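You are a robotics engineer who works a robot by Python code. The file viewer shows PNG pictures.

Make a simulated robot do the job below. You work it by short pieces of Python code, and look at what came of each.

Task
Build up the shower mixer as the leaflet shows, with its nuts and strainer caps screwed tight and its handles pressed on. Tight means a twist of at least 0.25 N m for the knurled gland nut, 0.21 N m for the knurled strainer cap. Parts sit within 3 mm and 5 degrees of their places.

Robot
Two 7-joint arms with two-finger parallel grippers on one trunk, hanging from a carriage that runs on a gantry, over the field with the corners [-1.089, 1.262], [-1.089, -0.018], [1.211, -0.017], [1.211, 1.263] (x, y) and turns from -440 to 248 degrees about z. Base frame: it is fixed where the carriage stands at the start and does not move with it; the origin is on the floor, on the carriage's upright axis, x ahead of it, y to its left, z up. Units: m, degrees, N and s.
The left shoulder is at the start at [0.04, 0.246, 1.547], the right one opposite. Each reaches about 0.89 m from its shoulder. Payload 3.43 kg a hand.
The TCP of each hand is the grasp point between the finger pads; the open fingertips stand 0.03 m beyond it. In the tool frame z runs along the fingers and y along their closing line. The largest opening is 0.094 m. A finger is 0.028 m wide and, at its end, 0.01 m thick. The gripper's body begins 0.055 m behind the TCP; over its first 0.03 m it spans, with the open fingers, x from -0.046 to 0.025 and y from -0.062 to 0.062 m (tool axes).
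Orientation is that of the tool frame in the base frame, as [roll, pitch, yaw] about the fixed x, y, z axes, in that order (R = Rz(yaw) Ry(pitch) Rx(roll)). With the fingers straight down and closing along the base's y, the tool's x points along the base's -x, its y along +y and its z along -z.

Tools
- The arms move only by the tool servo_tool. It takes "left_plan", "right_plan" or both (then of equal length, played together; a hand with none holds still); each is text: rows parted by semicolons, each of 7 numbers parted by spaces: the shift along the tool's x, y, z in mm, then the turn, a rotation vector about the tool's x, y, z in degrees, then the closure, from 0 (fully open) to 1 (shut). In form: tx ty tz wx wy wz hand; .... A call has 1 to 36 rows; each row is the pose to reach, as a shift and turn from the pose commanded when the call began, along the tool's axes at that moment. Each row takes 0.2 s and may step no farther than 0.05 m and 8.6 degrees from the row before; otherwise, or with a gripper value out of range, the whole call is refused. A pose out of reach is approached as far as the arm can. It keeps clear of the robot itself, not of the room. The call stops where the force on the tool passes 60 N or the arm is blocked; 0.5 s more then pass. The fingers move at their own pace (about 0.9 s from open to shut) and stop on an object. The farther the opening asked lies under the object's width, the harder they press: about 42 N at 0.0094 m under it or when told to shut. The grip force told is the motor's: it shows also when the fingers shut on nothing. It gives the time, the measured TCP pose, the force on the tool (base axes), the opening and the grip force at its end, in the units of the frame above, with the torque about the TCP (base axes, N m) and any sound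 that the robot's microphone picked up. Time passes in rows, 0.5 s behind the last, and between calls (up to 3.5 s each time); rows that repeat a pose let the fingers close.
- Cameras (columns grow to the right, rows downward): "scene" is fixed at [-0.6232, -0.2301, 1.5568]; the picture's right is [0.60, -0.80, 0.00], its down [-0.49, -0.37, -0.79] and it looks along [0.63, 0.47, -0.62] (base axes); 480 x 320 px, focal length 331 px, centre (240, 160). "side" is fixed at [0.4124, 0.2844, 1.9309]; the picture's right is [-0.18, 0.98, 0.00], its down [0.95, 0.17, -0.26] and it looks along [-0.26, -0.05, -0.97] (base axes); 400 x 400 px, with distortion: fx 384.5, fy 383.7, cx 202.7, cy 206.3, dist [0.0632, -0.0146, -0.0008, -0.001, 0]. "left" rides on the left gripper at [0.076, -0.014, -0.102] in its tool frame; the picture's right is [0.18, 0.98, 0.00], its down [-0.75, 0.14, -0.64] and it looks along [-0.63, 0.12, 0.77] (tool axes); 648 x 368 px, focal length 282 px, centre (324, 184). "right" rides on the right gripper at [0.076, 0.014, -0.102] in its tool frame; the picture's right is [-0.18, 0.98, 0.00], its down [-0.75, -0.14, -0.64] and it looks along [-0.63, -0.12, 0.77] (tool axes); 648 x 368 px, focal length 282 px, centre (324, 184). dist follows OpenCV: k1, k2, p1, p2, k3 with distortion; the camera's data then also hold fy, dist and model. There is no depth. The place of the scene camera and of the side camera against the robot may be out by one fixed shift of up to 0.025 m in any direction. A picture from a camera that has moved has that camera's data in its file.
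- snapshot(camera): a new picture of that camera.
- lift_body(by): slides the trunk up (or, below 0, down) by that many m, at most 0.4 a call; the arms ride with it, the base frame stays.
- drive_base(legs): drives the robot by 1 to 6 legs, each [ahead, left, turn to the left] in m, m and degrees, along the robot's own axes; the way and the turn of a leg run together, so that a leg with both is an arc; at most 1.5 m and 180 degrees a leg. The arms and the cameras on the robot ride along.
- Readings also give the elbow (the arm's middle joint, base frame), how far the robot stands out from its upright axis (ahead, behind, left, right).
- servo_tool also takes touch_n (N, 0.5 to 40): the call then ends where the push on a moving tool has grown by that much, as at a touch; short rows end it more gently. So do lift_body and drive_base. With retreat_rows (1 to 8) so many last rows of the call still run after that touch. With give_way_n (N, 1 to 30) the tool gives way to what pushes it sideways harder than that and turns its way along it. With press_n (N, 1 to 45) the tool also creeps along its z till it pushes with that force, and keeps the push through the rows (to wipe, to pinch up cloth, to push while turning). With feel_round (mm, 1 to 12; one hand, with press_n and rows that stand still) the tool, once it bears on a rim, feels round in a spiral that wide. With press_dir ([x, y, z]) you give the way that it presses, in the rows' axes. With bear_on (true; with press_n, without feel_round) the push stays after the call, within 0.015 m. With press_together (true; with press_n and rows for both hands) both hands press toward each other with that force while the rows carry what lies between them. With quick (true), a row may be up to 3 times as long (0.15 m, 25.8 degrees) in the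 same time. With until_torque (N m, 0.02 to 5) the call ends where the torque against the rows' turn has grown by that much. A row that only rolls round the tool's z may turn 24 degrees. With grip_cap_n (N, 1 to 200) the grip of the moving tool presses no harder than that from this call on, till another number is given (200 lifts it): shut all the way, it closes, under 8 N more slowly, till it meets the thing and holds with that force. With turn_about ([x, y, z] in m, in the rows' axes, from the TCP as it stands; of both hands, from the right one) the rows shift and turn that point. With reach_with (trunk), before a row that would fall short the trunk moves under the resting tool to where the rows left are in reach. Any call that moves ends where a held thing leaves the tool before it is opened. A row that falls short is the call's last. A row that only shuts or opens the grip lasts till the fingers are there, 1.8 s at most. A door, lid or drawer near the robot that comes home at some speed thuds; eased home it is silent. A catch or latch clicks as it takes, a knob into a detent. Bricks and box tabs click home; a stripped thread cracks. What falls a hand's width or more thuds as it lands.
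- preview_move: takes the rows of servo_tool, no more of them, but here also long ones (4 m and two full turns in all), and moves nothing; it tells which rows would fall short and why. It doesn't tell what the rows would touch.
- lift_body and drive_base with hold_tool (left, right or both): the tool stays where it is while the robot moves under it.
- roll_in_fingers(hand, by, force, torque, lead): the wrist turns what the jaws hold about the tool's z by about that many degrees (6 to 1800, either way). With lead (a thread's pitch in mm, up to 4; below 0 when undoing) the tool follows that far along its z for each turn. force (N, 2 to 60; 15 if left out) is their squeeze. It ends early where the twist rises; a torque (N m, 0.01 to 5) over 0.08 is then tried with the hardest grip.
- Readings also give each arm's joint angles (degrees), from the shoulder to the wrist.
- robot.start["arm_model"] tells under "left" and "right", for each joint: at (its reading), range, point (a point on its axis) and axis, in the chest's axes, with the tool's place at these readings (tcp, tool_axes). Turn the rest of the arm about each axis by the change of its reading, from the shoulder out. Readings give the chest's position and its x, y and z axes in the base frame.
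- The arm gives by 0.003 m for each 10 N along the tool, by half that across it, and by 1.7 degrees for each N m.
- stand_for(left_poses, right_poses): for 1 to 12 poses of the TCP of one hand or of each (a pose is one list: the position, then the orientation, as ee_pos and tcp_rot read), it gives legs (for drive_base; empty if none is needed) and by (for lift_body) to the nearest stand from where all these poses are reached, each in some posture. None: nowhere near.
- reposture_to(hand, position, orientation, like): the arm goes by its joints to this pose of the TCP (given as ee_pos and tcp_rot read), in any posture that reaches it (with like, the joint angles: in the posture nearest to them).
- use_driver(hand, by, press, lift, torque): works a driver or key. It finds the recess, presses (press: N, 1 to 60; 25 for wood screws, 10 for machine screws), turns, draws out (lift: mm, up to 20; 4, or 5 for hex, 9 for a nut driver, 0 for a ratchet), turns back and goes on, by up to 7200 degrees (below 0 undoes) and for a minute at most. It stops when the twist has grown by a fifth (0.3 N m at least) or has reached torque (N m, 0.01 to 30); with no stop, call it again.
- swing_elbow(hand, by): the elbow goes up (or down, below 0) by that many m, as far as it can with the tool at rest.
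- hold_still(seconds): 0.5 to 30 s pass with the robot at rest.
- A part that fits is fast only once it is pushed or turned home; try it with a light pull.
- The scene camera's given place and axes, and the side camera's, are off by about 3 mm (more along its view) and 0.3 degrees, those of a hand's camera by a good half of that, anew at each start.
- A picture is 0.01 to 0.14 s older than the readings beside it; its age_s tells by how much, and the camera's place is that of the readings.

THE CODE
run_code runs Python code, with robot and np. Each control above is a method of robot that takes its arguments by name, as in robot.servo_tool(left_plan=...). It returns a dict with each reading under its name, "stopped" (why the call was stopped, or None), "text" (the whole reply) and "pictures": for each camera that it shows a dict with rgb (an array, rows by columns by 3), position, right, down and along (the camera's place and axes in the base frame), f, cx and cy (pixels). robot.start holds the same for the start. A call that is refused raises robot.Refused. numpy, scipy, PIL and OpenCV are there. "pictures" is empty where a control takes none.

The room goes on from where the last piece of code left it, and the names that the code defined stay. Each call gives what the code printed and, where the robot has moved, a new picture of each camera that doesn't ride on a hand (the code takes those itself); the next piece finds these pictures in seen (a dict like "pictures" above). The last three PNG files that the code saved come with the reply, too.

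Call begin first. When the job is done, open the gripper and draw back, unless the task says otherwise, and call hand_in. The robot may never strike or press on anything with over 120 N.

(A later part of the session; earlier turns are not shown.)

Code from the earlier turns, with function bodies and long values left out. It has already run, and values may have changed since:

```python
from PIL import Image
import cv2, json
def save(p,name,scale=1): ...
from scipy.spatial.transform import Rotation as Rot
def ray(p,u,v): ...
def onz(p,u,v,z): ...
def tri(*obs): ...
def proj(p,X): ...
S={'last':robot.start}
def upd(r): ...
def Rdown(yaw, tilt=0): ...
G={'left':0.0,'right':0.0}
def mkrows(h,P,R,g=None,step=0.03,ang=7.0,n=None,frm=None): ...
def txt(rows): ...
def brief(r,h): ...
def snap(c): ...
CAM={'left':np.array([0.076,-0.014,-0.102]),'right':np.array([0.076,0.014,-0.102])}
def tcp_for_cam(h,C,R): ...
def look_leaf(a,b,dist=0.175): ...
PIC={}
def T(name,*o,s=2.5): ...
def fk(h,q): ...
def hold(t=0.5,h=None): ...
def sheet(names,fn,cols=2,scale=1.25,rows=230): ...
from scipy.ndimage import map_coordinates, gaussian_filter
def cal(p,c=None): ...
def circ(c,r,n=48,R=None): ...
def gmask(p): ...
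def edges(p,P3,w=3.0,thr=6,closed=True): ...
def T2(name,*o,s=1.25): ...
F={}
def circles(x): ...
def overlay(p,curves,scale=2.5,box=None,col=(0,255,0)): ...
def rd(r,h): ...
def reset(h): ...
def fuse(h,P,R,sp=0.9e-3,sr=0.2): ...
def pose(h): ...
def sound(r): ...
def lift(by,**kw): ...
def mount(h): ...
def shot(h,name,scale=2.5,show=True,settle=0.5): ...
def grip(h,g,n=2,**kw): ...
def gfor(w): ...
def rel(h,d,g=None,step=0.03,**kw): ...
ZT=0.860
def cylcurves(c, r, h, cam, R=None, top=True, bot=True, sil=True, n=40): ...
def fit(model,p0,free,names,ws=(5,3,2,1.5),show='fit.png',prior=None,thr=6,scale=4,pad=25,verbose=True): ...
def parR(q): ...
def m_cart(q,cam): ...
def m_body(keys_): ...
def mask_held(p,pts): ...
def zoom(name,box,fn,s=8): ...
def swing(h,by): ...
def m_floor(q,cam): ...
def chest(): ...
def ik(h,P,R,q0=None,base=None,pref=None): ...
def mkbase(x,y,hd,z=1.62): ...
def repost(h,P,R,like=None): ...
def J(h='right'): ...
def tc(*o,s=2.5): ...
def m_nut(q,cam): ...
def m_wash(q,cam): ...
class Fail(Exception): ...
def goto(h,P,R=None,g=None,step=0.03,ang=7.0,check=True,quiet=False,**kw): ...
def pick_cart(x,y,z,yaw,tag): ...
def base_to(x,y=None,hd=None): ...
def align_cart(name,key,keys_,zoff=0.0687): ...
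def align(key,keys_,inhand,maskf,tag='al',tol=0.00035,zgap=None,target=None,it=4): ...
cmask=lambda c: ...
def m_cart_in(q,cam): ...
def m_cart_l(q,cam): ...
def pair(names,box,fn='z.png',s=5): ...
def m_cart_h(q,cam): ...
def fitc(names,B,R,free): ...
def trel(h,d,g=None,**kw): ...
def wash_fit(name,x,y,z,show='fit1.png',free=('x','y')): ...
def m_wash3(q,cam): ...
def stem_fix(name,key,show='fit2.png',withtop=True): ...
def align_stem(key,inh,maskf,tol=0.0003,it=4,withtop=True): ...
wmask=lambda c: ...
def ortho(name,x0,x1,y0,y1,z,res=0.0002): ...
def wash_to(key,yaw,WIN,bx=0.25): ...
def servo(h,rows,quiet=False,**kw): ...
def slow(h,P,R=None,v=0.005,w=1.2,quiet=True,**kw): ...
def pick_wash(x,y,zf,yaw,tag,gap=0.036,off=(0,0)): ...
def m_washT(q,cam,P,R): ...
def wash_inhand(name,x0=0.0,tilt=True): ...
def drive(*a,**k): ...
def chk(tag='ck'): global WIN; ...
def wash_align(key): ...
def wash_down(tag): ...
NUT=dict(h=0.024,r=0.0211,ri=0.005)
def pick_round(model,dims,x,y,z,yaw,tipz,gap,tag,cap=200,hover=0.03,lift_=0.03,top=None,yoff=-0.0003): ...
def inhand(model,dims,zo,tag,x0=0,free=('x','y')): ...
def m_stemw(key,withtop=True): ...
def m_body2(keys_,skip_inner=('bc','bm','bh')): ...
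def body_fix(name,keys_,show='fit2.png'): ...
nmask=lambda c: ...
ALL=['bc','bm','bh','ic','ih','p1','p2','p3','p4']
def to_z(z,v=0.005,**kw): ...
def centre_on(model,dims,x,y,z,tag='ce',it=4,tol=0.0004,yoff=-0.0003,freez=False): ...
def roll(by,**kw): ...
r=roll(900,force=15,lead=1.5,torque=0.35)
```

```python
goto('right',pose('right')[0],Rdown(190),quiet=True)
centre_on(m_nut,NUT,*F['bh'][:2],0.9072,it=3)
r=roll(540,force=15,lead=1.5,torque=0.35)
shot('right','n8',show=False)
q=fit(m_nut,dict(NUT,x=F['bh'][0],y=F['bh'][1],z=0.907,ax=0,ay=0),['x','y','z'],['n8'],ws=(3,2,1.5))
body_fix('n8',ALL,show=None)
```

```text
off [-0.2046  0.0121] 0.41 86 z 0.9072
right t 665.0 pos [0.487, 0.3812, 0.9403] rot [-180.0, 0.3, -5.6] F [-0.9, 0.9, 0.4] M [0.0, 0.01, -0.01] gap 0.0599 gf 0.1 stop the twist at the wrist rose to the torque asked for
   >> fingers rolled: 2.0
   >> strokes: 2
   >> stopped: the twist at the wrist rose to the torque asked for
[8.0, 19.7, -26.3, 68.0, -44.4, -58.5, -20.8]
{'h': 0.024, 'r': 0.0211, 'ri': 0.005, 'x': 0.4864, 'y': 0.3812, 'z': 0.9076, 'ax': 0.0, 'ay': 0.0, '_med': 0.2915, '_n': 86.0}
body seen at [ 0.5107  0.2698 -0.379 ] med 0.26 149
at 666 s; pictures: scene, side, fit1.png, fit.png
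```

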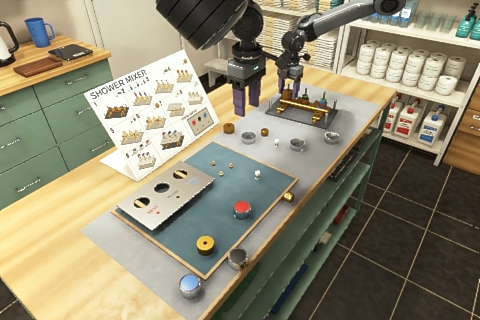

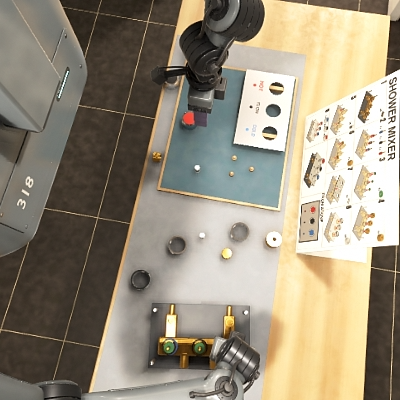

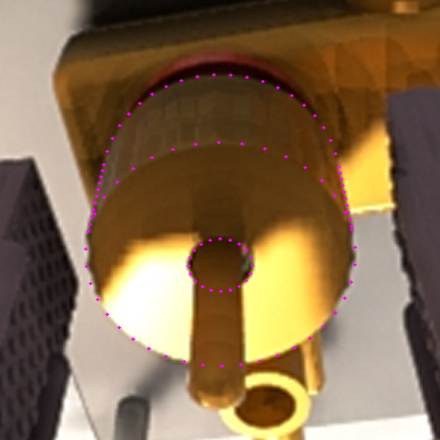

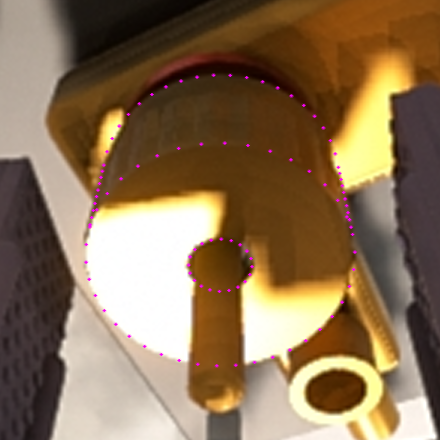

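```python
def mz(n=3):
    v=[]
    for i in range(n): v.append(hold(0.5)['right_moment'][2])
    return float(np.mean(v))
def tighten(target,cap=30,step=0.5,nmax=30,opengap=0.052):
    grip('right',1.0,grip_cap_n=cap);m0=mz(2);print('at grip',m0)
    y0=S['last']['right_tcp_rot'][2];log=[]
    for i in range(nmax):
        r=servo('right',[[0,0,0,0,0,step,1.0]]*2,quiet=True);m=(r['right_moment'][2]+hold(0.5)['right_moment'][2])/2
        log.append((round((y0-S['last']['right_tcp_rot'][2]+180)%360-180,1),round(m,2)))
        if m>=target: break
    print(log,'hold',mz(3),S['last']['right_mean force'])
    grip('right',gfor(opengap),quiet=True)
    return log
log=tighten(0.36)
```

```text
right t 668.3 pos [0.4869, 0.3811, 0.9403] rot [-180.0, 0.4, -5.8] F [-0.3, 0.3, -0.8] M [-0.32, 0.03, -0.02] gap 0.0388 gf 24.8 stop None
at grip -0.04
[(0.4, 0.12), (0.7, 0.2), (1.3, 0.14), (1.9, 0.14), (2.5, 0.18), (2.7, 0.12), (3.5, 0.15), (3.8, 0.12), (4.4, 0.16), (4.9, 0.15), (5.3, 0.06), (6.0, 0.2), (6.3, 0.15), (6.7, 0.17), (7.2, 0.2), (8.0, 0.22), (8.3, 0.17), (8.8, 0.17), (9.4, 0.15), (9.7, 0.18), (10.4, 0.24), (10.8, 0.17), (11.4, 0.17), (11.7, 0.15), (12.1, 0.18), (12.8, 0.15), (13.5, 0.21), (13.9, 0.14), (14.2, 0.17), (14.8, 0.15)] hold 0.12666666666666668 [-0.09, -0.21, 0.6]
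at 705 s; pictures: scene, side
```

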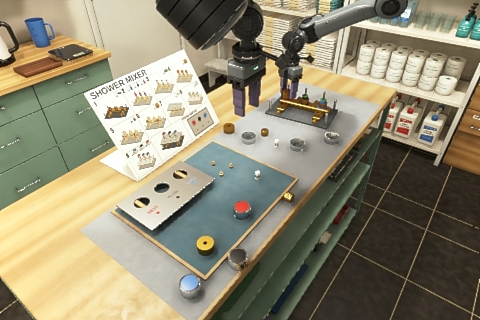

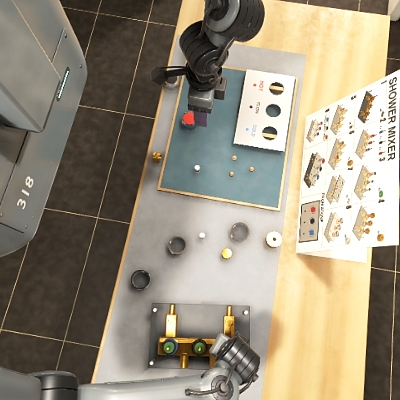

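```python
log=tighten(0.36,cap=200,step=2.0,nmax=30)
```

```text
right t 706.1 pos [0.4869, 0.381, 0.9403] rot [180.0, 0.4, -20.8] F [-0.4, 2.5, 0.4] M [0.12, -0.25, -0.01] gap 0.0386 gf 41.6 stop None
at grip 0.03
[(1.6, 0.28), (3.9, 0.34), (5.6, 0.27), (7.8, 0.38)] hold 0.14 [0.08, -0.25, 1.48]
at 714 s; pictures: scene, side
```

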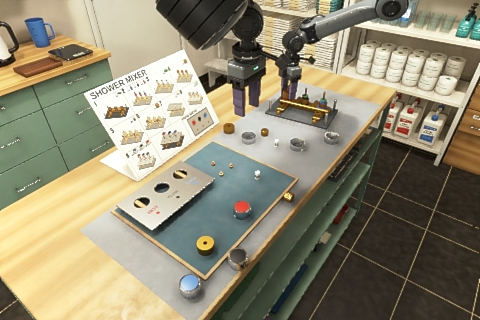

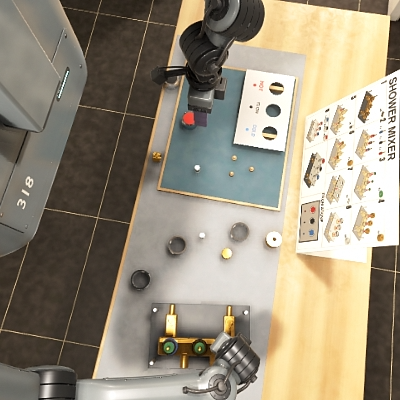

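```python
def unwrap(name,c,r,z0,z1,world=True,span=55):
    p=cal(PIC[name]);P,R=p['tcp']
    a0=UNW['a0'] if world else np.arctan2(*R.apply([1,0,0])[[1,0]])
    A,Z=np.meshgrid(a0+np.radians(np.arange(-span,span,0.1)),np.linspace(z1,z0,80))
    uv=proj(p,np.stack([c[0]+r*np.cos(A),c[1]+r*np.sin(A),Z],-1)).astype(np.float32)-0.5
    im=cv2.remap(p['rgb'],uv[...,0],uv[...,1],cv2.INTER_CUBIC).astype(float).sum(-1)
    im=im-gaussian_filter(im,(20,80));return np.clip(128+im*8,0,255).astype(np.uint8)
UNW={'a0':np.arctan2(*pose('right')[1].apply([1,0,0])[[1,0]])}
grip('right',1.0,grip_cap_n=200,quiet=True)
ims=[]
for k in range(4):
    shot('right','u%d'%k,show=False,settle=1.0)
    q=fit(m_nut,dict(NUT,x=F['bh'][0],y=F['bh'][1],z=0.9075),['x','y'],['u%d'%k],ws=(3,2,1.5),show=None,verbose=False)
    ims.append(unwrap('u%d'%k,[q['x'],q['y']],0.0211,0.911,0.929));print(S['last']['right_tcp_rot'],S['last']['right_moment'])
    if k<3:
        r=servo('right',[[0,0,0,0,0,0.2*(i+1),1.0] for i in range(12)],quiet=True);print('after move',r['right_moment'])
grip('right',gfor(0.052),quiet=True)
Image.fromarray(np.vstack(ims)).save('z.png')
```

```text
[-180.0, 0.4, -28.6] [0.38, -0.43, 0.03]
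after move [0.36, -0.36, 0.29]
[180.0, 0.5, -31.1] [0.19, -0.3, 0.08]
after move [0.37, -0.49, 0.18]
[179.9, 0.4, -33.4] [0.29, -0.48, 0.11]
after move [-0.12, -0.01, 0.24]
[-180.0, 0.3, -35.7] [0.06, -0.18, 0.09]
at 728 s; pictures: scene, side, z.png
```

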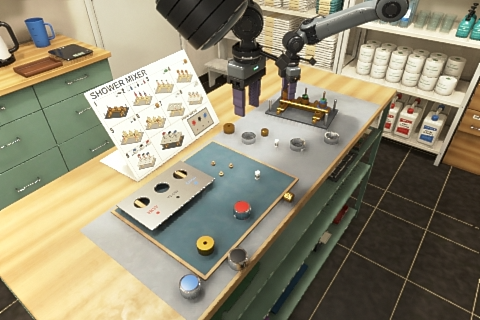

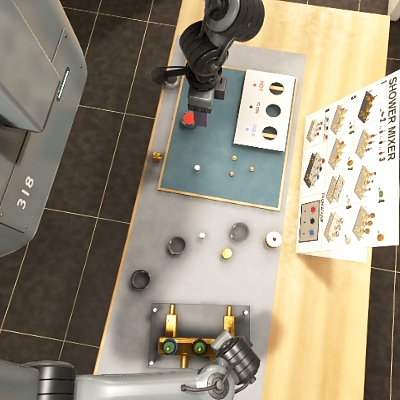

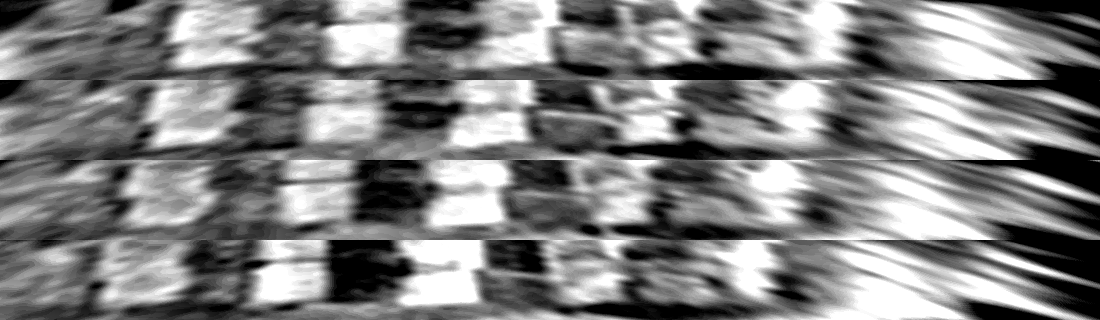

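```python
def torque_test(T,step=1.5,n=12,cap=200,opengap=0.052):
    grip('right',1.0,grip_cap_n=cap,quiet=True);y0=S['last']['right_tcp_rot'][2];m0=S['last']['right_moment'][2]
    r=servo('right',[[0,0,0,0,0,step*(i+1),1.0] for i in range(n)],until_torque=T,quiet=True)
    d=(y0-r['right_tcp_rot'][2]+180)%360-180;print('turned',round(d,1),'m0',m0,'M',r['right_moment'],r['stopped'])
    grip('right',gfor(opengap),quiet=True);return r['stopped'],d
torque_test(0.33)
shot('right','n9',show=False);body_fix('n9',ALL)
```

```text
right t 729.4 pos [0.4869, 0.3812, 0.9394] rot [179.9, 0.3, -36.8] F [0.7, 0.0, 0.2] M [-0.24, 0.38, -0.09] gap 0.0386 gf 42.5 stop stopped in row 2 (right hand): the torque grew by the amount asked; the commanded pose is now the measured one
   >> stopped in row 2 (right hand): the torque grew by the amount asked; the commanded pose is now the measured one
turned 0.8 m0 0.0 M [-0.24, 0.38, -0.09] stopped in row 2 (right hand): the torque grew by the amount asked; the commanded pose is now the measured one
body seen at [ 0.8572  1.1303 -1.1399] med 0.3 26
at 731 s; pictures: scene, side, fit2.png
```

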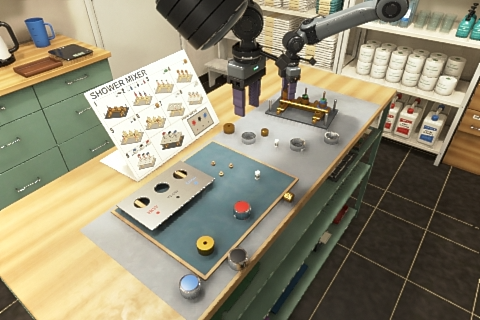

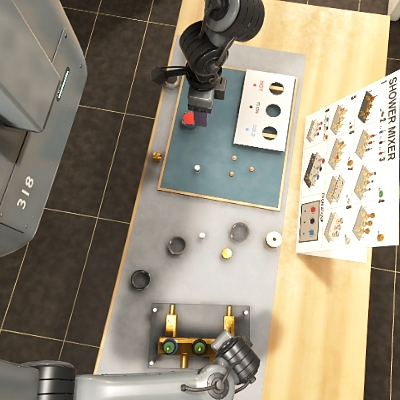

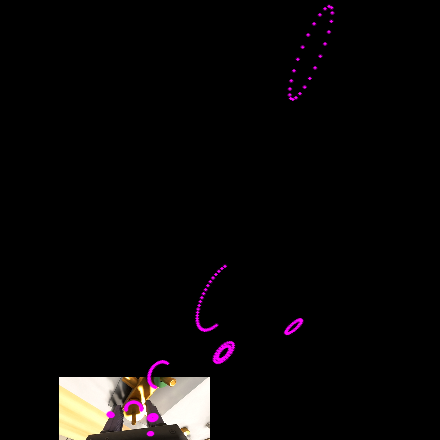

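```python
rel('right',[0,0,0.075],quiet=True)
goto('right',[0.46,0.34,1.02],Rdown(100),quiet=True);J()
shot('right','n10',show=False);body_fix('n10',['ic','ih','p1','p2','p3','p4'],show=None)
X=tc(('a2',938,447),('w0',307,502),('c1',1535,431))
base_to(-0.05,0.05)
goto('right',[X[0],X[1]-0.005,0.97],Rdown(95),quiet=True);J()
NIN=pick_round(m_nut,NUT,X[0],X[1],ZT,95,0.002,0.056,'n11',cap=25)
```

```text
[-11.7, 4.7, -4.9, 95.7, -30.4, -82.5, 24.4]
body seen at [ 0.371   3.0007 -3.9115] med 0.22 45
[0.1869 0.4589 0.8824] [0.3, 0.5, 0.7]
base [-0.053, 0.0499, 88.7] None [-0.3254, 0.2655, 1.1597] [0.1592, 0.3863, 1.0202]
[1.6, 6.7, -6.5, 74.6, -24.8, -74.0, 23.9]
off [-0.0208  0.2399] 0.28 97
off [0.5386 0.2972] 0.5 100
off [-0.3809 -0.3212] 0.44 101
off [-0.3474 -0.278 ] 0.49 99
off [0.4406 0.0045] 0.51 102
right t 748.4 pos [0.1881, 0.459, 0.8918] rot [-179.8, -0.1, -85.1] F [-0.1, -0.2, 0.0] M [0.01, -0.03, 0.02] gap 0.0386 gf 23.1 stop None
in hand [ 0.1945 -0.3861 31.6724] 0.38 67 gap 0.0386 F [-0.18, 0.34, -0.82]
at 750 s; pictures: scene, side, fit1.png, fit2.png
```

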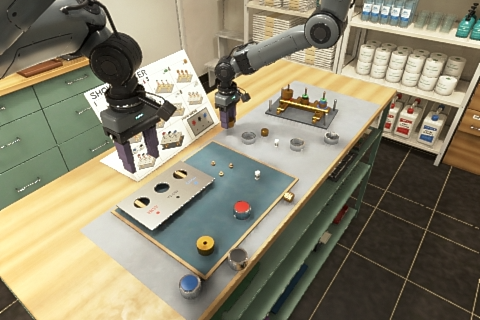

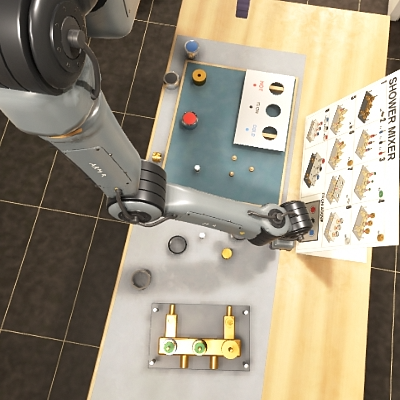

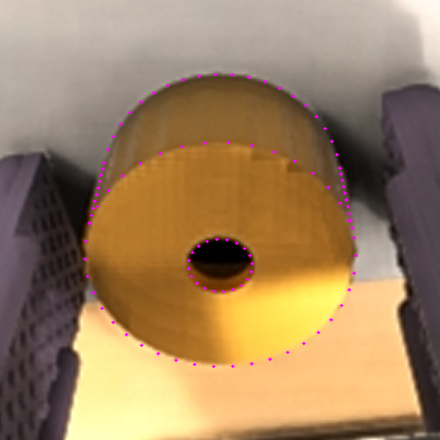

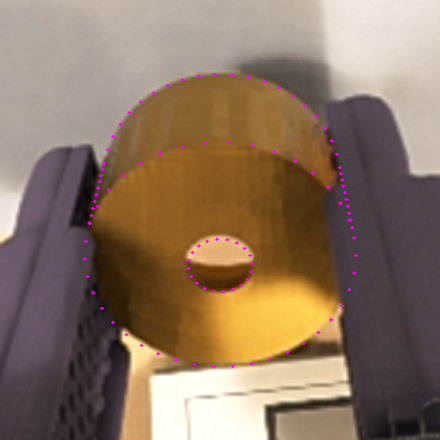

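```python
def nut_on(key,yaw,NIN,keys_=ALL):
    R=Rdown(yaw)
    slow('right',np.r_[(F[key]-R.apply(NIN))[:2],1.02],R,v=0.012,w=3);J()
    v=inhand(m_nut,NUT,NIN[2],'n3')
    if np.linalg.norm(v-NIN)>0.0008: raise Fail('moved in hand')
    align(key,keys_,NIN,nmask,it=3,tol=0.001)
    to_z(0.945+NIN[2])
    align(key,keys_,NIN,nmask,it=5,tol=0.0005);J()
    r=rel('right',[0,0,-0.02],step=0.001,touch_n=3)
    if r['stopped']: raise Fail('stem hit')
    align(key,keys_,NIN,nmask,it=3,tol=0.0006)
    r=rel('right',[0,0,-0.02],step=0.001,touch_n=4)
    zb=pose('right')[0][2]-NIN[2];print('nut bottom',zb)
    if zb>0.914: raise Fail('high')
    grip('right',gfor(0.05),quiet=True)
    centre_on(m_nut,NUT,*F[key][:2],0.9117,it=3)
slow('right',[0.19,0.36,1.02],v=0.012,w=3)
base_to(0.25,0.0)
nut_on('bm',20,NIN)
```

```text
>> heard: thud
   >> stopped in leg 1: the held thing left the tool; the commanded pose is now the measured one
base [0.146, 0.0151, 88.6] stopped in leg 1: the held thing left the tool; the commanded pose is now the measured one [-0.1237, 0.2322, 1.16] [0.3928, 0.3259, 1.0184]
Traceback (most recent call last):
  File "code95", line 19, in <module>
    base_to(0.25,0.0)
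    ~~~~~~~^^^^^^^^^^
  File "code38", line 4, in base_to
    return drive(dx=x-b[0],dy=0 if y is None else y-b[1],turn=0 if hd is None else hd-b[2])
  File "code75", line 5, in drive
    if r['stopped']: raise Fail(r['stopped'])
                     ^^^^^^^^^^^^^^^^^^^^^^^^
Fail: stopped in leg 1: the held thing left the tool; the commanded pose is now the measured one
at 756 s; pictures: scene, side
```

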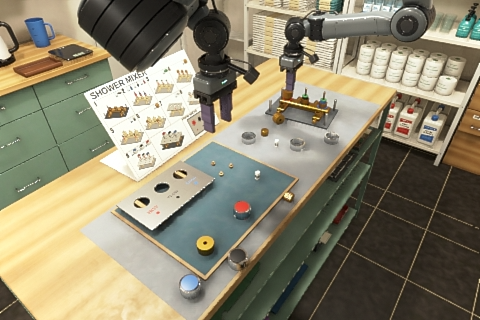

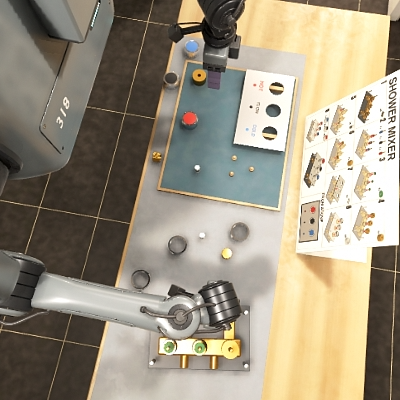

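```python
hold(1.0)
goto('right',[0.34,0.33,1.02],Rdown(95),g=0);J()
shot('right','o0')
save(cv2.resize(snap('scene')['rgb'][80:170,220:350],None,fx=8,fy=8,interpolation=cv2.INTER_CUBIC),'z.png')
```

```text
right t 757.8 pos [0.3407, 0.3298, 1.0193] rot [-179.8, -0.1, -85.2] F [-0.4, 0.4, -0.6] M [-0.05, 0.02, -0.05] gap 0.0941 gf 0.0 stop None
[-14.6, 6.1, -10.0, 98.5, -24.5, -82.5, 29.1]
at 758 s; pictures: scene, side, o0.png, z.png
```

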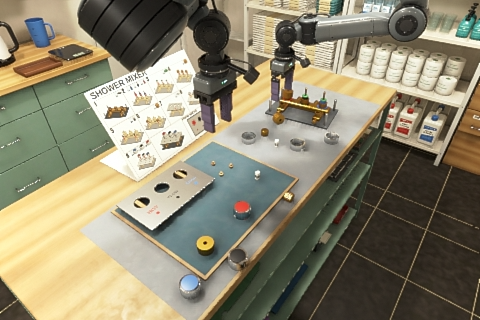

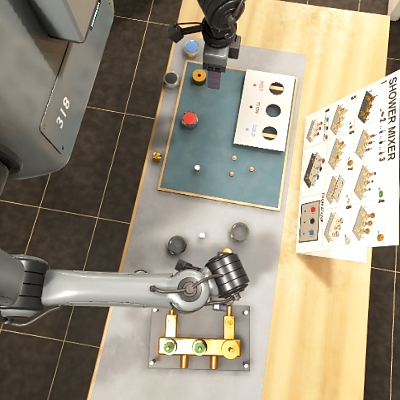

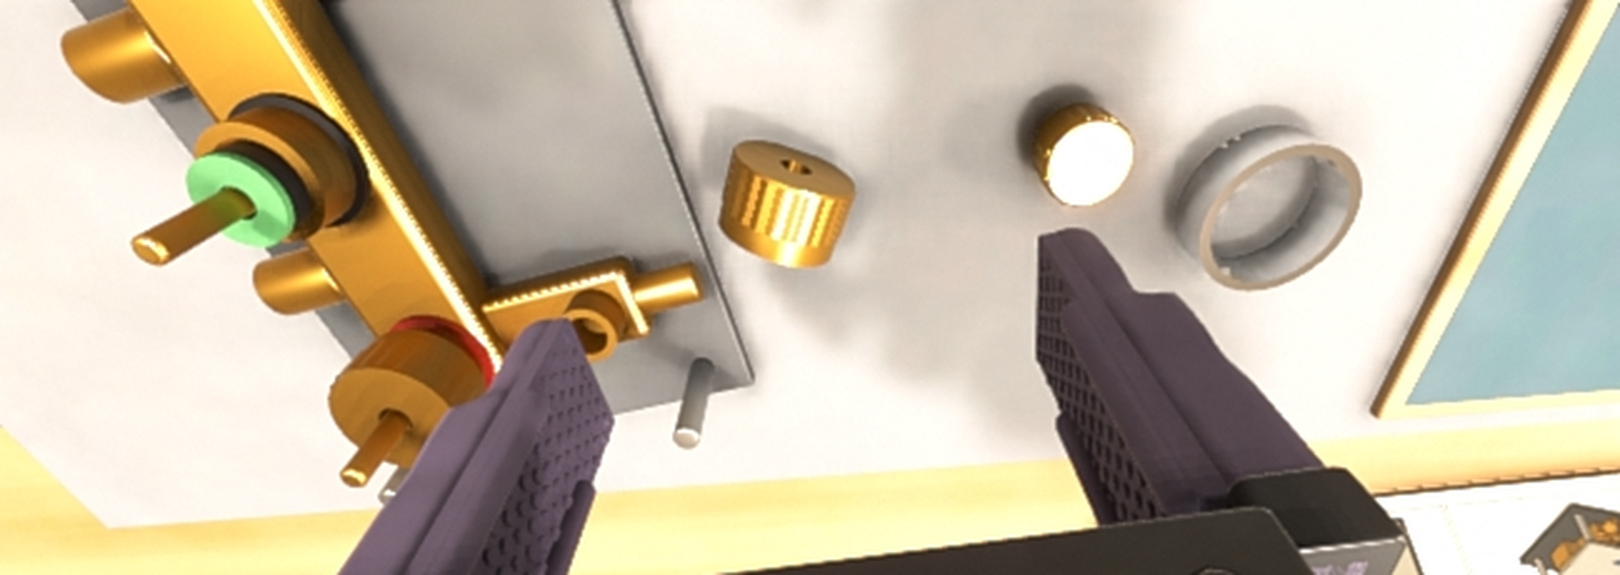

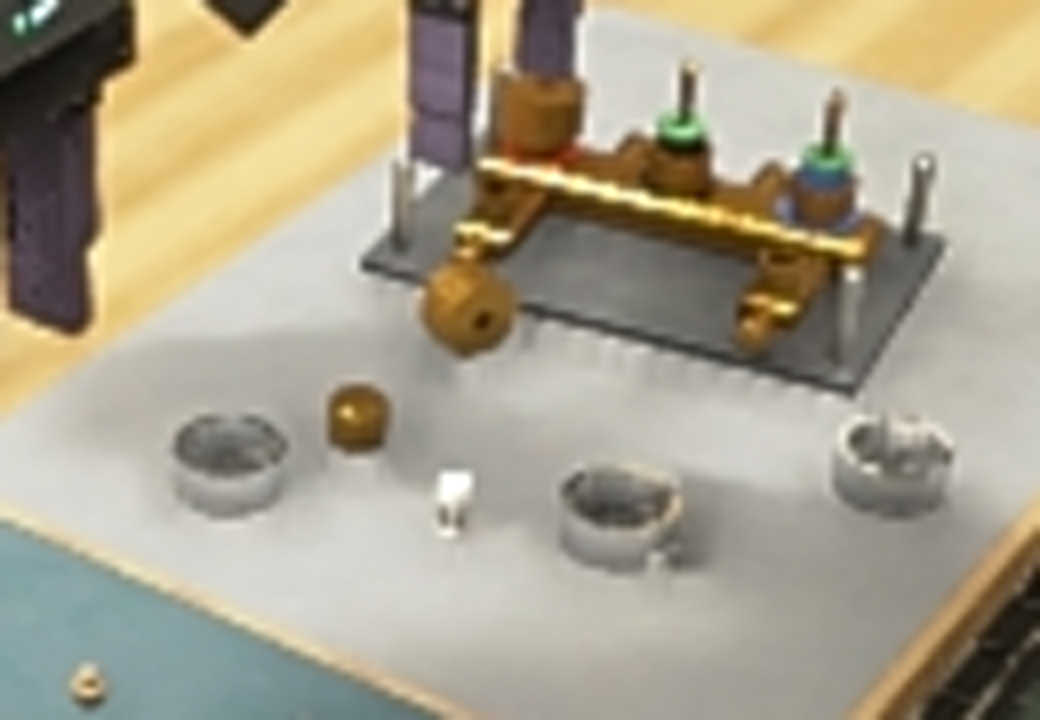

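```python
goto('right',[0.345,0.31,0.97],Rdown(75,20),quiet=True);J()
shot('right','o1')
def Rly(q): return Rot.from_euler('z',q['yaw']*100)*Rot.from_euler('y',90,degrees=True)
def m_nut_l(q,cam):
    R=Rly(q);c=np.array([q['x'],q['y'],q['z']])-R.apply([0,0,q['h']])   # x,y,z: centre of the closed face
    out=cylcurves(c,q['r'],q['h'],cam,R)
    if q.get('ri'): out.append((circ(c+R.apply([0,0,q['h']]),q['ri'],20,R),True))
    return out
X=onz(cal(PIC['o0']),795/2.5,166/2.5,0.880);print(X)
qo=fit(m_nut_l,dict(NUT,x=X[0],y=X[1],z=0.880,yaw=np.radians(-108)/100),['x','y','z','yaw'],['o0','o1'],ws=(7,5,3,2,1.5));print(np.degrees(qo['yaw']*100))
save(ortho('o0',0.2,0.45,0.26,0.45,0.866,0.0004),'z.png')
```

```text
[-15.3, 23.9, -39.3, 95.3, 16.6, -56.4, 43.6]
[0.345  0.3279 0.88  ]
{'h': 0.024, 'r': 0.0211, 'ri': 0.005, 'x': 0.3457, 'y': 0.3285, 'z': 0.8788, 'yaw': -0.0196, '_med': 0.4512, '_n': 187.0}
-112.56114052614778
at 760 s; pictures: scene, side, o1.png, fit.png, z.png
```

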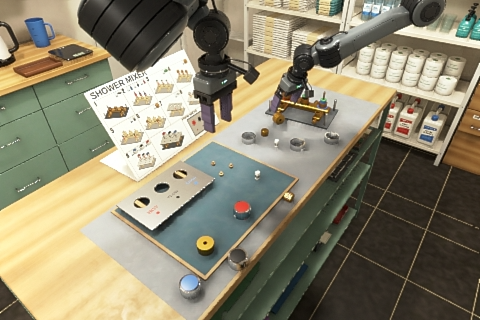

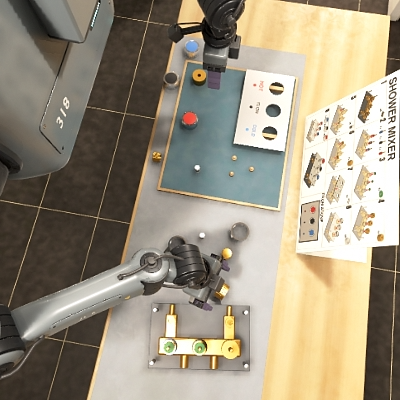

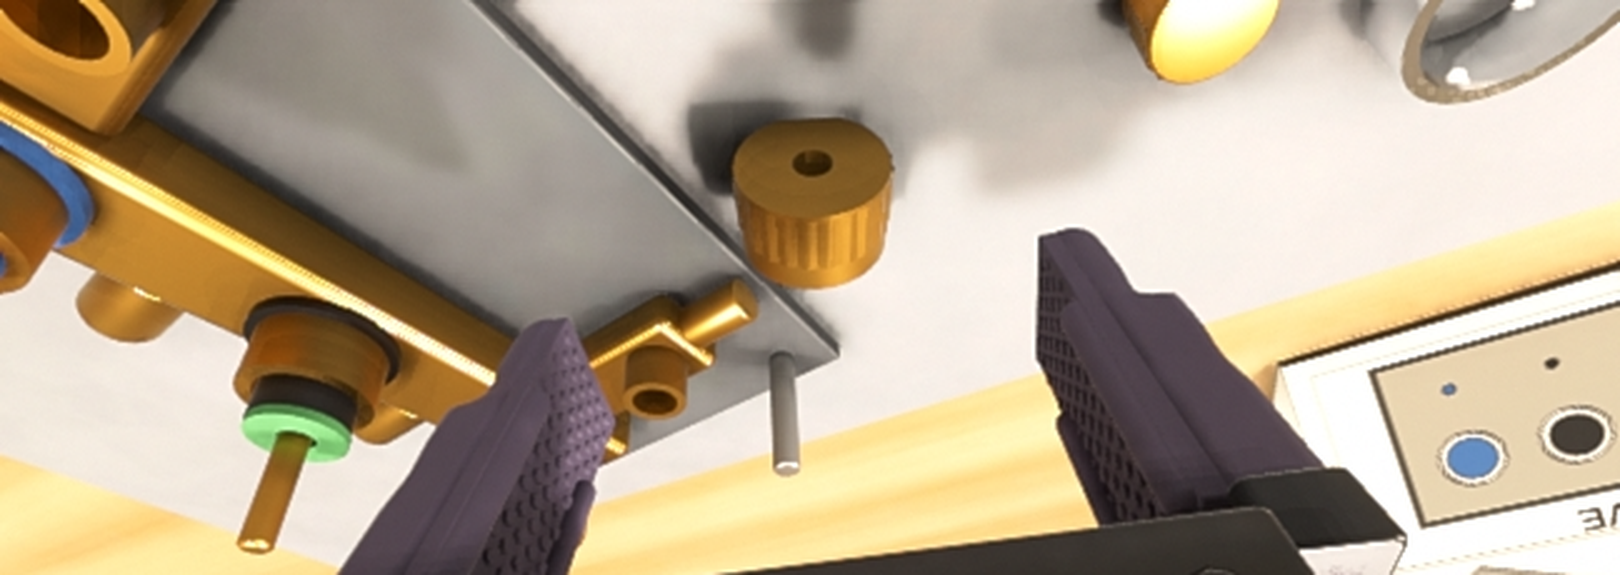

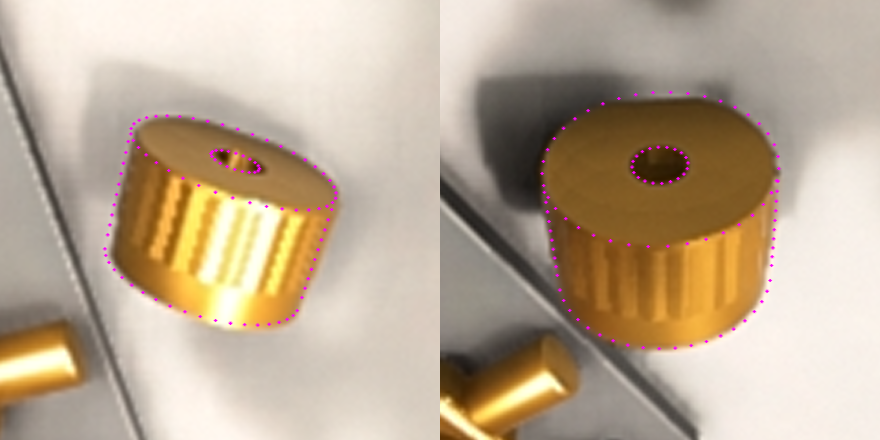

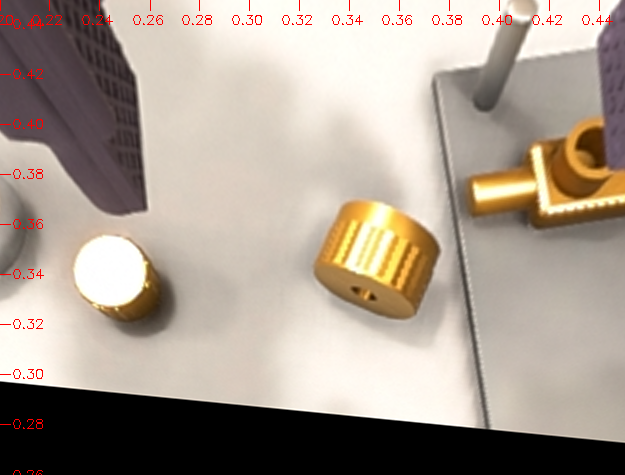

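```python
yw=np.degrees(qo['yaw']*100)+180;axl=np.array([np.cos(np.radians(yw)),np.sin(np.radians(yw)),0])
Cn=np.array([qo['x'],qo['y'],0.8793])+0.012*axl
TI=42;R1=Rdown(yw,TI)
# corner B (camera-far side, -x_tool) 2.5 mm short of the open end; corner A 1.5 mm over the table
tipc=Cn+axl*(0.012-0.0025-0.014*np.cos(np.radians(TI)));tipc[2]=ZT+0.0015+0.014*np.sin(np.radians(TI))
P1=tipc-R1.apply([0,0,0.03]);cin=R1.inv().apply(Cn-P1);print('TCP',P1,'nut centre in tool',cin,'cam',P1+R1.apply(CAM['right']))
print(ik('right',P1,R1))
for y2 in(95,60,30,0,130,170):
    R2=Rdown(y2,TI-90);P2=np.array([0.31,0.26,0.872])-R2.apply(cin);print(y2,P2,*ik('right',P2,R2))
```

```text
TCP [0.3422 0.3202 0.8932] nut centre in tool [-0.0063 -0.      0.0243] cam [0.2814 0.2104 0.9181]
(array([ -0.2,  17.1, -71.4,  61.1,  47.8, -36.2,  60.9]), 0.0002)
95 [0.3088 0.2738 0.893 ] [ 25.9  -8.3  -7.4  10.2  -0.1 -84.1   5.6] 0.0673
60 [0.3169 0.272  0.893 ] [ 26.7   0.8  14.9   5.  -28.8 -75.7  42.4] 0.0002
30 [0.322  0.2669 0.893 ] [ 21.9   8.2  16.    5.  -58.1 -54.   81.1] 0.0004
0 [0.3239 0.26   0.893 ] [  0.9   3.4  28.   36.9 -68.8 -43.6 108.5] 0.0002
130 [0.3011 0.2706 0.893 ] [ 24.  -12.9 -36.   10.2  -0.1 -84.1  -5.7] 0.0661
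170 [0.2963 0.2624 0.893 ] [ 15.7  -5.  -70.1  32.5  -4.8 -89.2 -12.8] 0.0001
at 760 s; pictures: none, as the robot has not moved
```

```python
for bs in[(0.146,0.015,88.6,1.56),(0.146,0.015,88.6,1.52),(0.08,0.05,88.6,1.56),(0.08,0.05,88.6,1.53)]:
    print(bs,'pick',*ik('right',P1,R1,base=mkbase(*bs)))
    for y2 in(95,80):
        R2=Rdown(y2,TI-90);P2=np.array([0.31,0.26,0.872])-R2.apply(cin);print('   ',y2,*ik('right',P2,R2,base=mkbase(*bs)))
```

```text
(0.146, 0.015, 88.6, 1.56) pick [-12.2  18.1 -53.4  80.3  50.9 -34.   37.9] 0.0002
    95 [   7.7   -5.6  -10.    50.8    1.4 -107.2    4.5] 0.0002
    80 [ 32.4   1.1  -8.    5.  -71.1 -74.7  76.6] 0.0003
(0.146, 0.015, 88.6, 1.52) pick [-18.6  16.4 -45.5  90.7  52.  -34.   26. ] 0.0002
    95 [   4.2   -5.2  -10.    60.3    0.  -112.     5.9] 0.1676
    80 [   2.3   -8.2    1.4   63.5    0.  -112.    11.1] 0.1378
(0.08, 0.05, 88.6, 1.56) pick [-21.9  23.7 -43.1  86.3  44.2 -28.4  38.5] 0.0002
    95 [  -0.1    0.2   -7.6   61.4    3.  -109.3   -2.1] 0.0002
    80 [  -0.5   -2.9    3.9   62.     4.6 -109.1    0.9] 0.0002
(0.08, 0.05, 88.6, 1.53) pick [-26.9  22.3 -37.1  94.1  43.6 -29.4  31.2] 0.0002
    95 [  -2.8    0.2   -6.5   68.2    0.  -112.     0.1] 0.1424
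    80 [  -3.3   -3.7    5.3   68.9    0.  -112.     4.5] 0.1318
at 760 s; pictures: none, as the robot has not moved
```

```python
rel('right',[0,0,0.05],quiet=True)
base_to(0.08,0.05);lift(-0.045)
def slant_pick_pose(Cn,axl,L,TI,margin=0.0025,clear=0.0015):
    yw=np.degrees(np.arctan2(axl[1],axl[0]));R1=Rdown(yw,TI)
    tipc=Cn+axl*(L/2-margin-0.014*np.cos(np.radians(TI)));tipc[2]=ZT+clear+0.014*np.sin(np.radians(TI))
    P1=tipc-R1.apply([0,0,0.03]);return P1,R1
TI=44;P1,R1=slant_pick_pose(Cn,axl,0.024,TI)
goto('right',P1+[0,0,0.045],R1,g=gfor(0.051));J()
shot('right','o2')
qo=fit(m_nut_l,dict(qo,z=0.8793),['x','y','yaw'],['o2'],ws=(4,3,2,1.5));print(np.degrees(qo['yaw']*100))
```

```text
base [0.0839, 0.0509, 88.3] None [-0.1906, 0.2688, 1.1595] [0.2793, 0.3476, 1.0205]
chest [0.0827, 0.0507, 1.5763] None [-0.1905, 0.2683, 1.1157] [0.2794, 0.3475, 0.9751]
right t 764.9 pos [0.3422, 0.3211, 0.9362] rot [180.0, 44.2, -112.3] F [-0.1, 0.8, -0.2] M [-0.05, 0.0, 0.01] gap 0.0637 gf 0.1 stop None
[-18.5, 29.6, -53.2, 91.3, 52.5, -33.0, 40.2]
{'h': 0.024, 'r': 0.0211, 'ri': 0.005, 'x': 0.3452, 'y': 0.3293, 'z': 0.8793, 'yaw': -0.0202, '_med': 0.5205, '_n': 86.0}
-115.55949091894591
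at 766 s; pictures: scene, side, o2.png, fit.png
```

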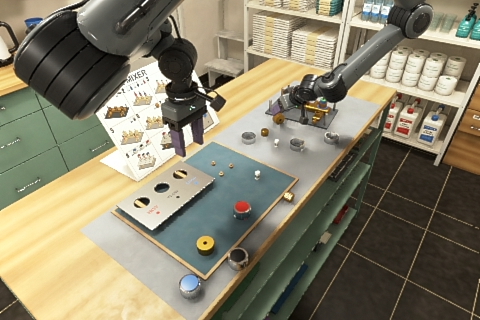

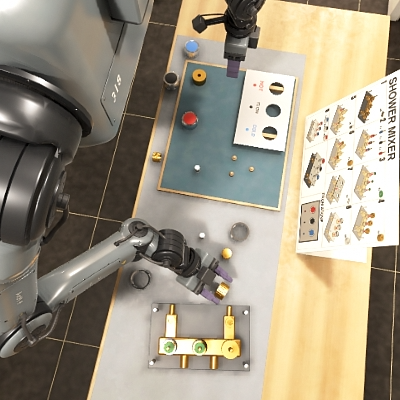

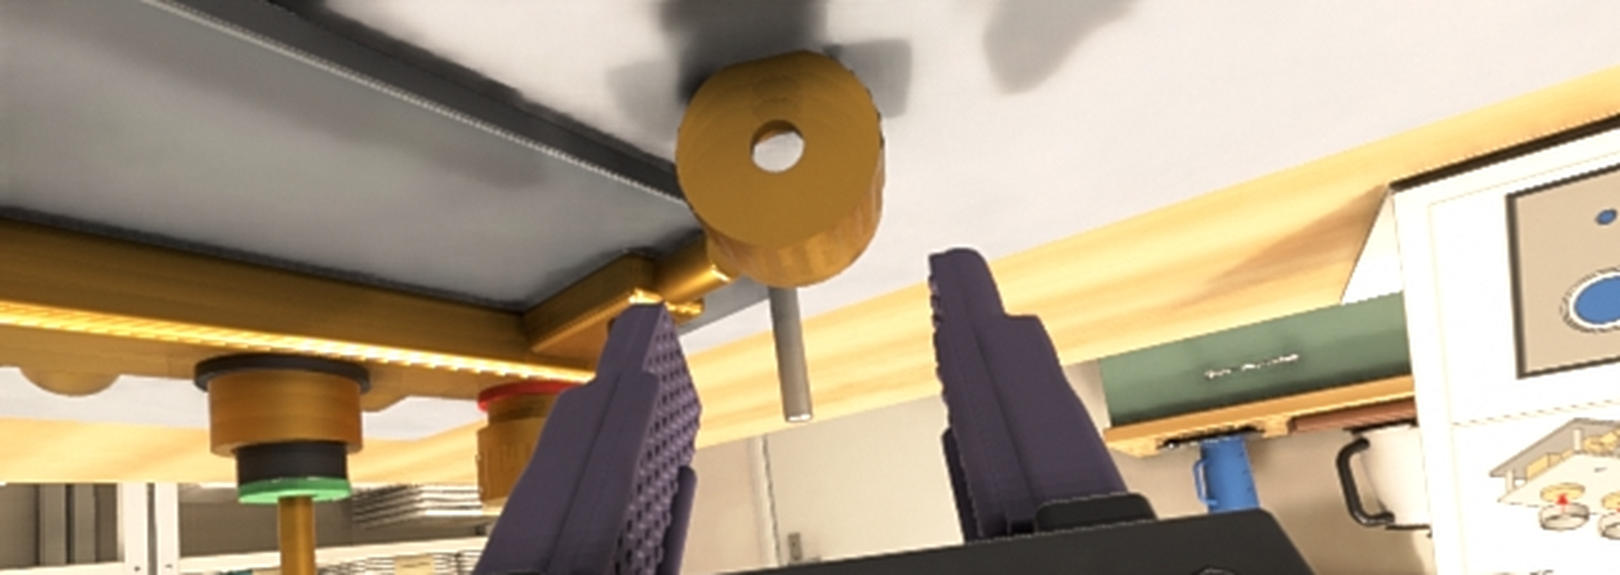

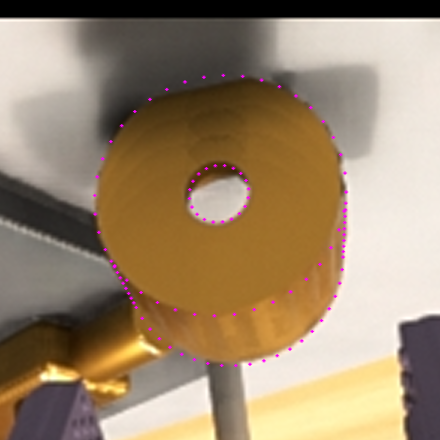

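```python
qo=fit(m_nut_l,dict(qo,z=0.8793),['x','y','yaw'],['o0','o1','o2'],ws=(3,2,1.5),show=None);yw=np.degrees(qo['yaw']*100)+180;print(yw)
axl=np.array([np.cos(np.radians(yw)),np.sin(np.radians(yw)),0]);Cn=np.array([qo['x'],qo['y'],0.8793])+0.012*axl
P1,R1=slant_pick_pose(Cn,axl,0.024,TI)
r=goto('right',P1+[0,0,0.004],R1,step=0.003,touch_n=3)
if r['stopped']: raise Fail('hit')
shot('right','o3',show=False);q3=fit(m_nut_l,dict(qo,z=0.8793),['x','y'],['o3'],ws=(4,3,2,1.5))
d=np.array([q3['x']-qo['x'],q3['y']-qo['y'],0]);print(d,P1+d-pose('right')[0])
r=goto('right',P1+d,R1,step=0.001,touch_n=3)
grip('right',1.0,grip_cap_n=200)
Pg,Rg=pose('right');cin=Rg.inv().apply(Cn+d-Pg);ain=Rg.inv().apply(-axl);print(cin,ain)
shot('right','o4',show=False)
slow('right',Pg+[0,0,0.009],v=0.002)
shot('right','o5',show=False);pair(['o3','o4','o5'],(250,60,400,220),s=3.5)
```

```text
{'h': 0.024, 'r': 0.0211, 'ri': 0.005, 'x': 0.3452, 'y': 0.3284, 'z': 0.8793, 'yaw': -0.0198, '_med': 0.533, '_n': 275.0}
66.30410276341512
right t 769.0 pos [0.3423, 0.3202, 0.8972] rot [-180.0, 44.1, -113.6] F [0.6, 0.6, -0.6] M [0.0, 0.01, -0.04] gap 0.051 gf 0.0 stop None
{'h': 0.024, 'r': 0.0211, 'ri': 0.005, 'x': 0.3446, 'y': 0.3278, 'z': 0.8793, 'yaw': -0.0198, '_med': 0.6345, '_n': 67.0}
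[-0.0006 -0.0006  0.    ] [-0.0008 -0.0006 -0.0043]
right t 770.9 pos [0.3421, 0.3196, 0.894] rot [-180.0, 44.1, -113.6] F [-0.3, -0.2, 0.1] M [0.0, -0.03, 0.04] gap 0.051 gf 0.2 stop None
right t 772.1 pos [0.3419, 0.3197, 0.8941] rot [-180.0, 44.1, -113.6] F [0.1, -1.0, 0.3] M [0.0, -0.02, 0.0] gap 0.0386 gf 41.5 stop None
[-0.0056  0.0003  0.0247] [ 0.719   0.0004 -0.695 ]
at 775 s; pictures: scene, side, fit.png, z.png
```

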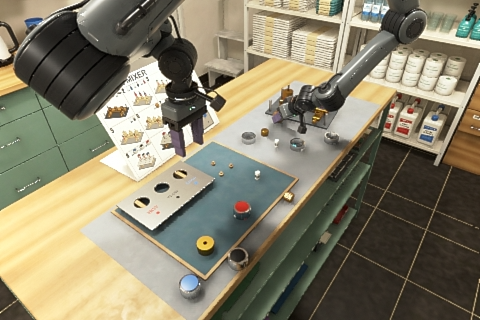

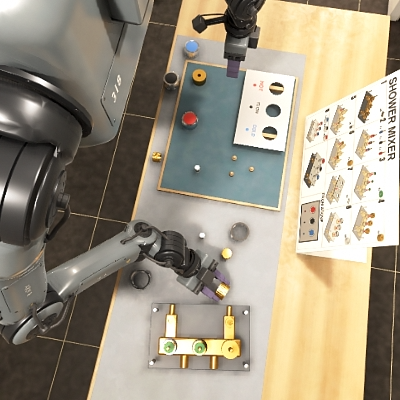

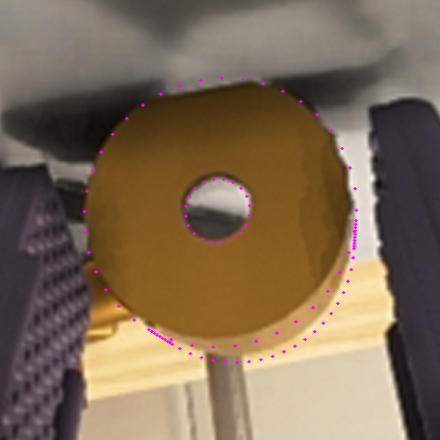

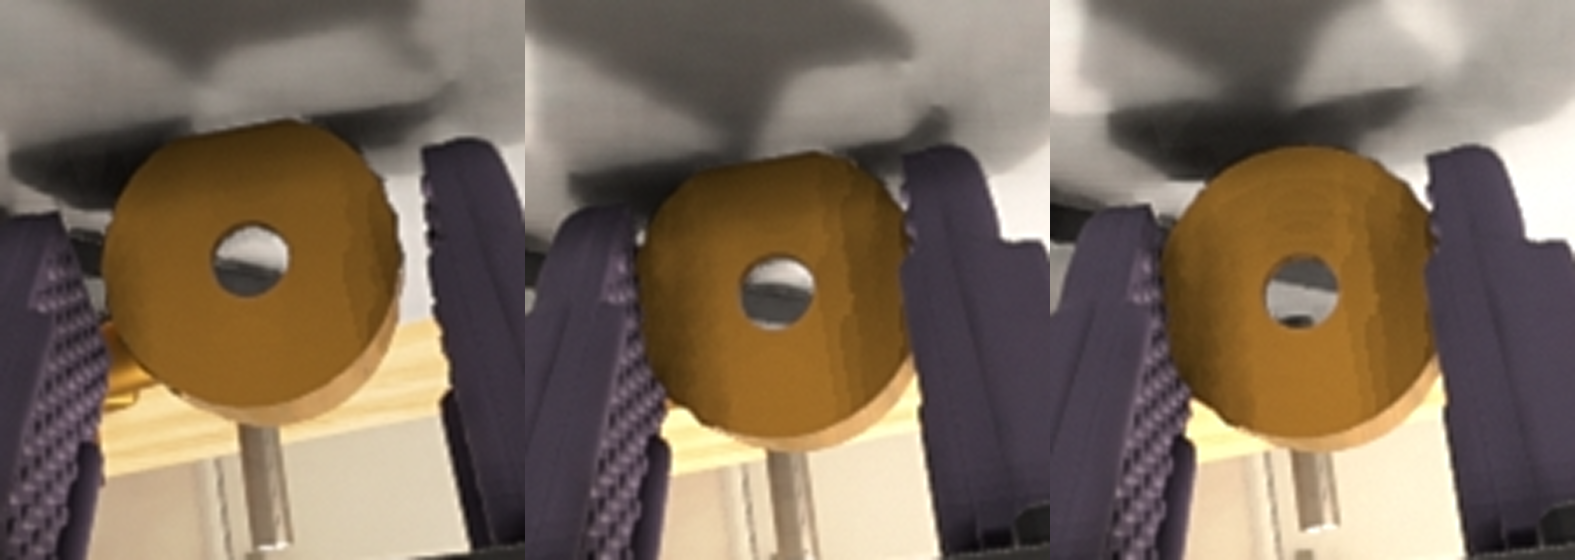

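```python
def carry_pt(h,cin,C1,R1,v=0.004,w=2.0,**kw):
    # straight path of a point held in the tool, in calls of up to 30 rows
    while True:
        P0,R0=pose(h);C0=P0+R0.apply(cin);rv=(R0.inv()*R1).as_rotvec(degrees=True);d=np.asarray(C1)-C0
        n=int(np.ceil(max(np.linalg.norm(d)/v,np.linalg.norm(rv)/w,1)));rows=[]
        for k in range(1,min(n,30)+1):
            Rk=R0*Rot.from_rotvec(rv*k/n,degrees=True);Pk=C0+d*k/n-Rk.apply(cin)
            rows.append(list(R0.inv().apply(Pk-P0)*1000)+list(rv*k/n)+[G[h]])
        t=robot.preview_move(**{h+'_plan':txt(rows)})['text']
        if 'would fall short' in t: raise Fail(t)
        r=servo(h,rows,quiet=True,**kw)
        if n<=30 or r['stopped']: J(h);return r
cin[1]=0
carry_pt('right',cin,[0.335,0.32,0.8895],Rdown(75,15))
carry_pt('right',cin,[0.31,0.265,0.8895],Rdown(95,0))
shot('right','o6',show=False)
carry_pt('right',cin,[0.31,0.265,0.8895],Rdown(95,-25))
carry_pt('right',cin,[0.31,0.265,0.882],Rdown(95,TI-90))
shot('right','o7',show=False);pair(['o5','o6','o7'],(250,60,400,220),s=3.5)
P,R=pose('right');print(R.apply(ain),P+R.apply(cin))
```

```text
[-19.7, 31.6, -33.5, 97.0, -1.2, -54.4, 58.7]
[-20.5, 27.2, -24.1, 96.8, -32.9, -62.3, 56.6]
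[-8.2, -0.5, 7.3, 75.8, -68.1, -95.6, 55.1]
[6.6, -2.9, 11.5, 49.1, -57.9, -108.5, 47.2]
[-0.0021 -0.0028  1.    ] [0.3102 0.2648 0.8825]
at 788 s; pictures: scene, side, z.png
```

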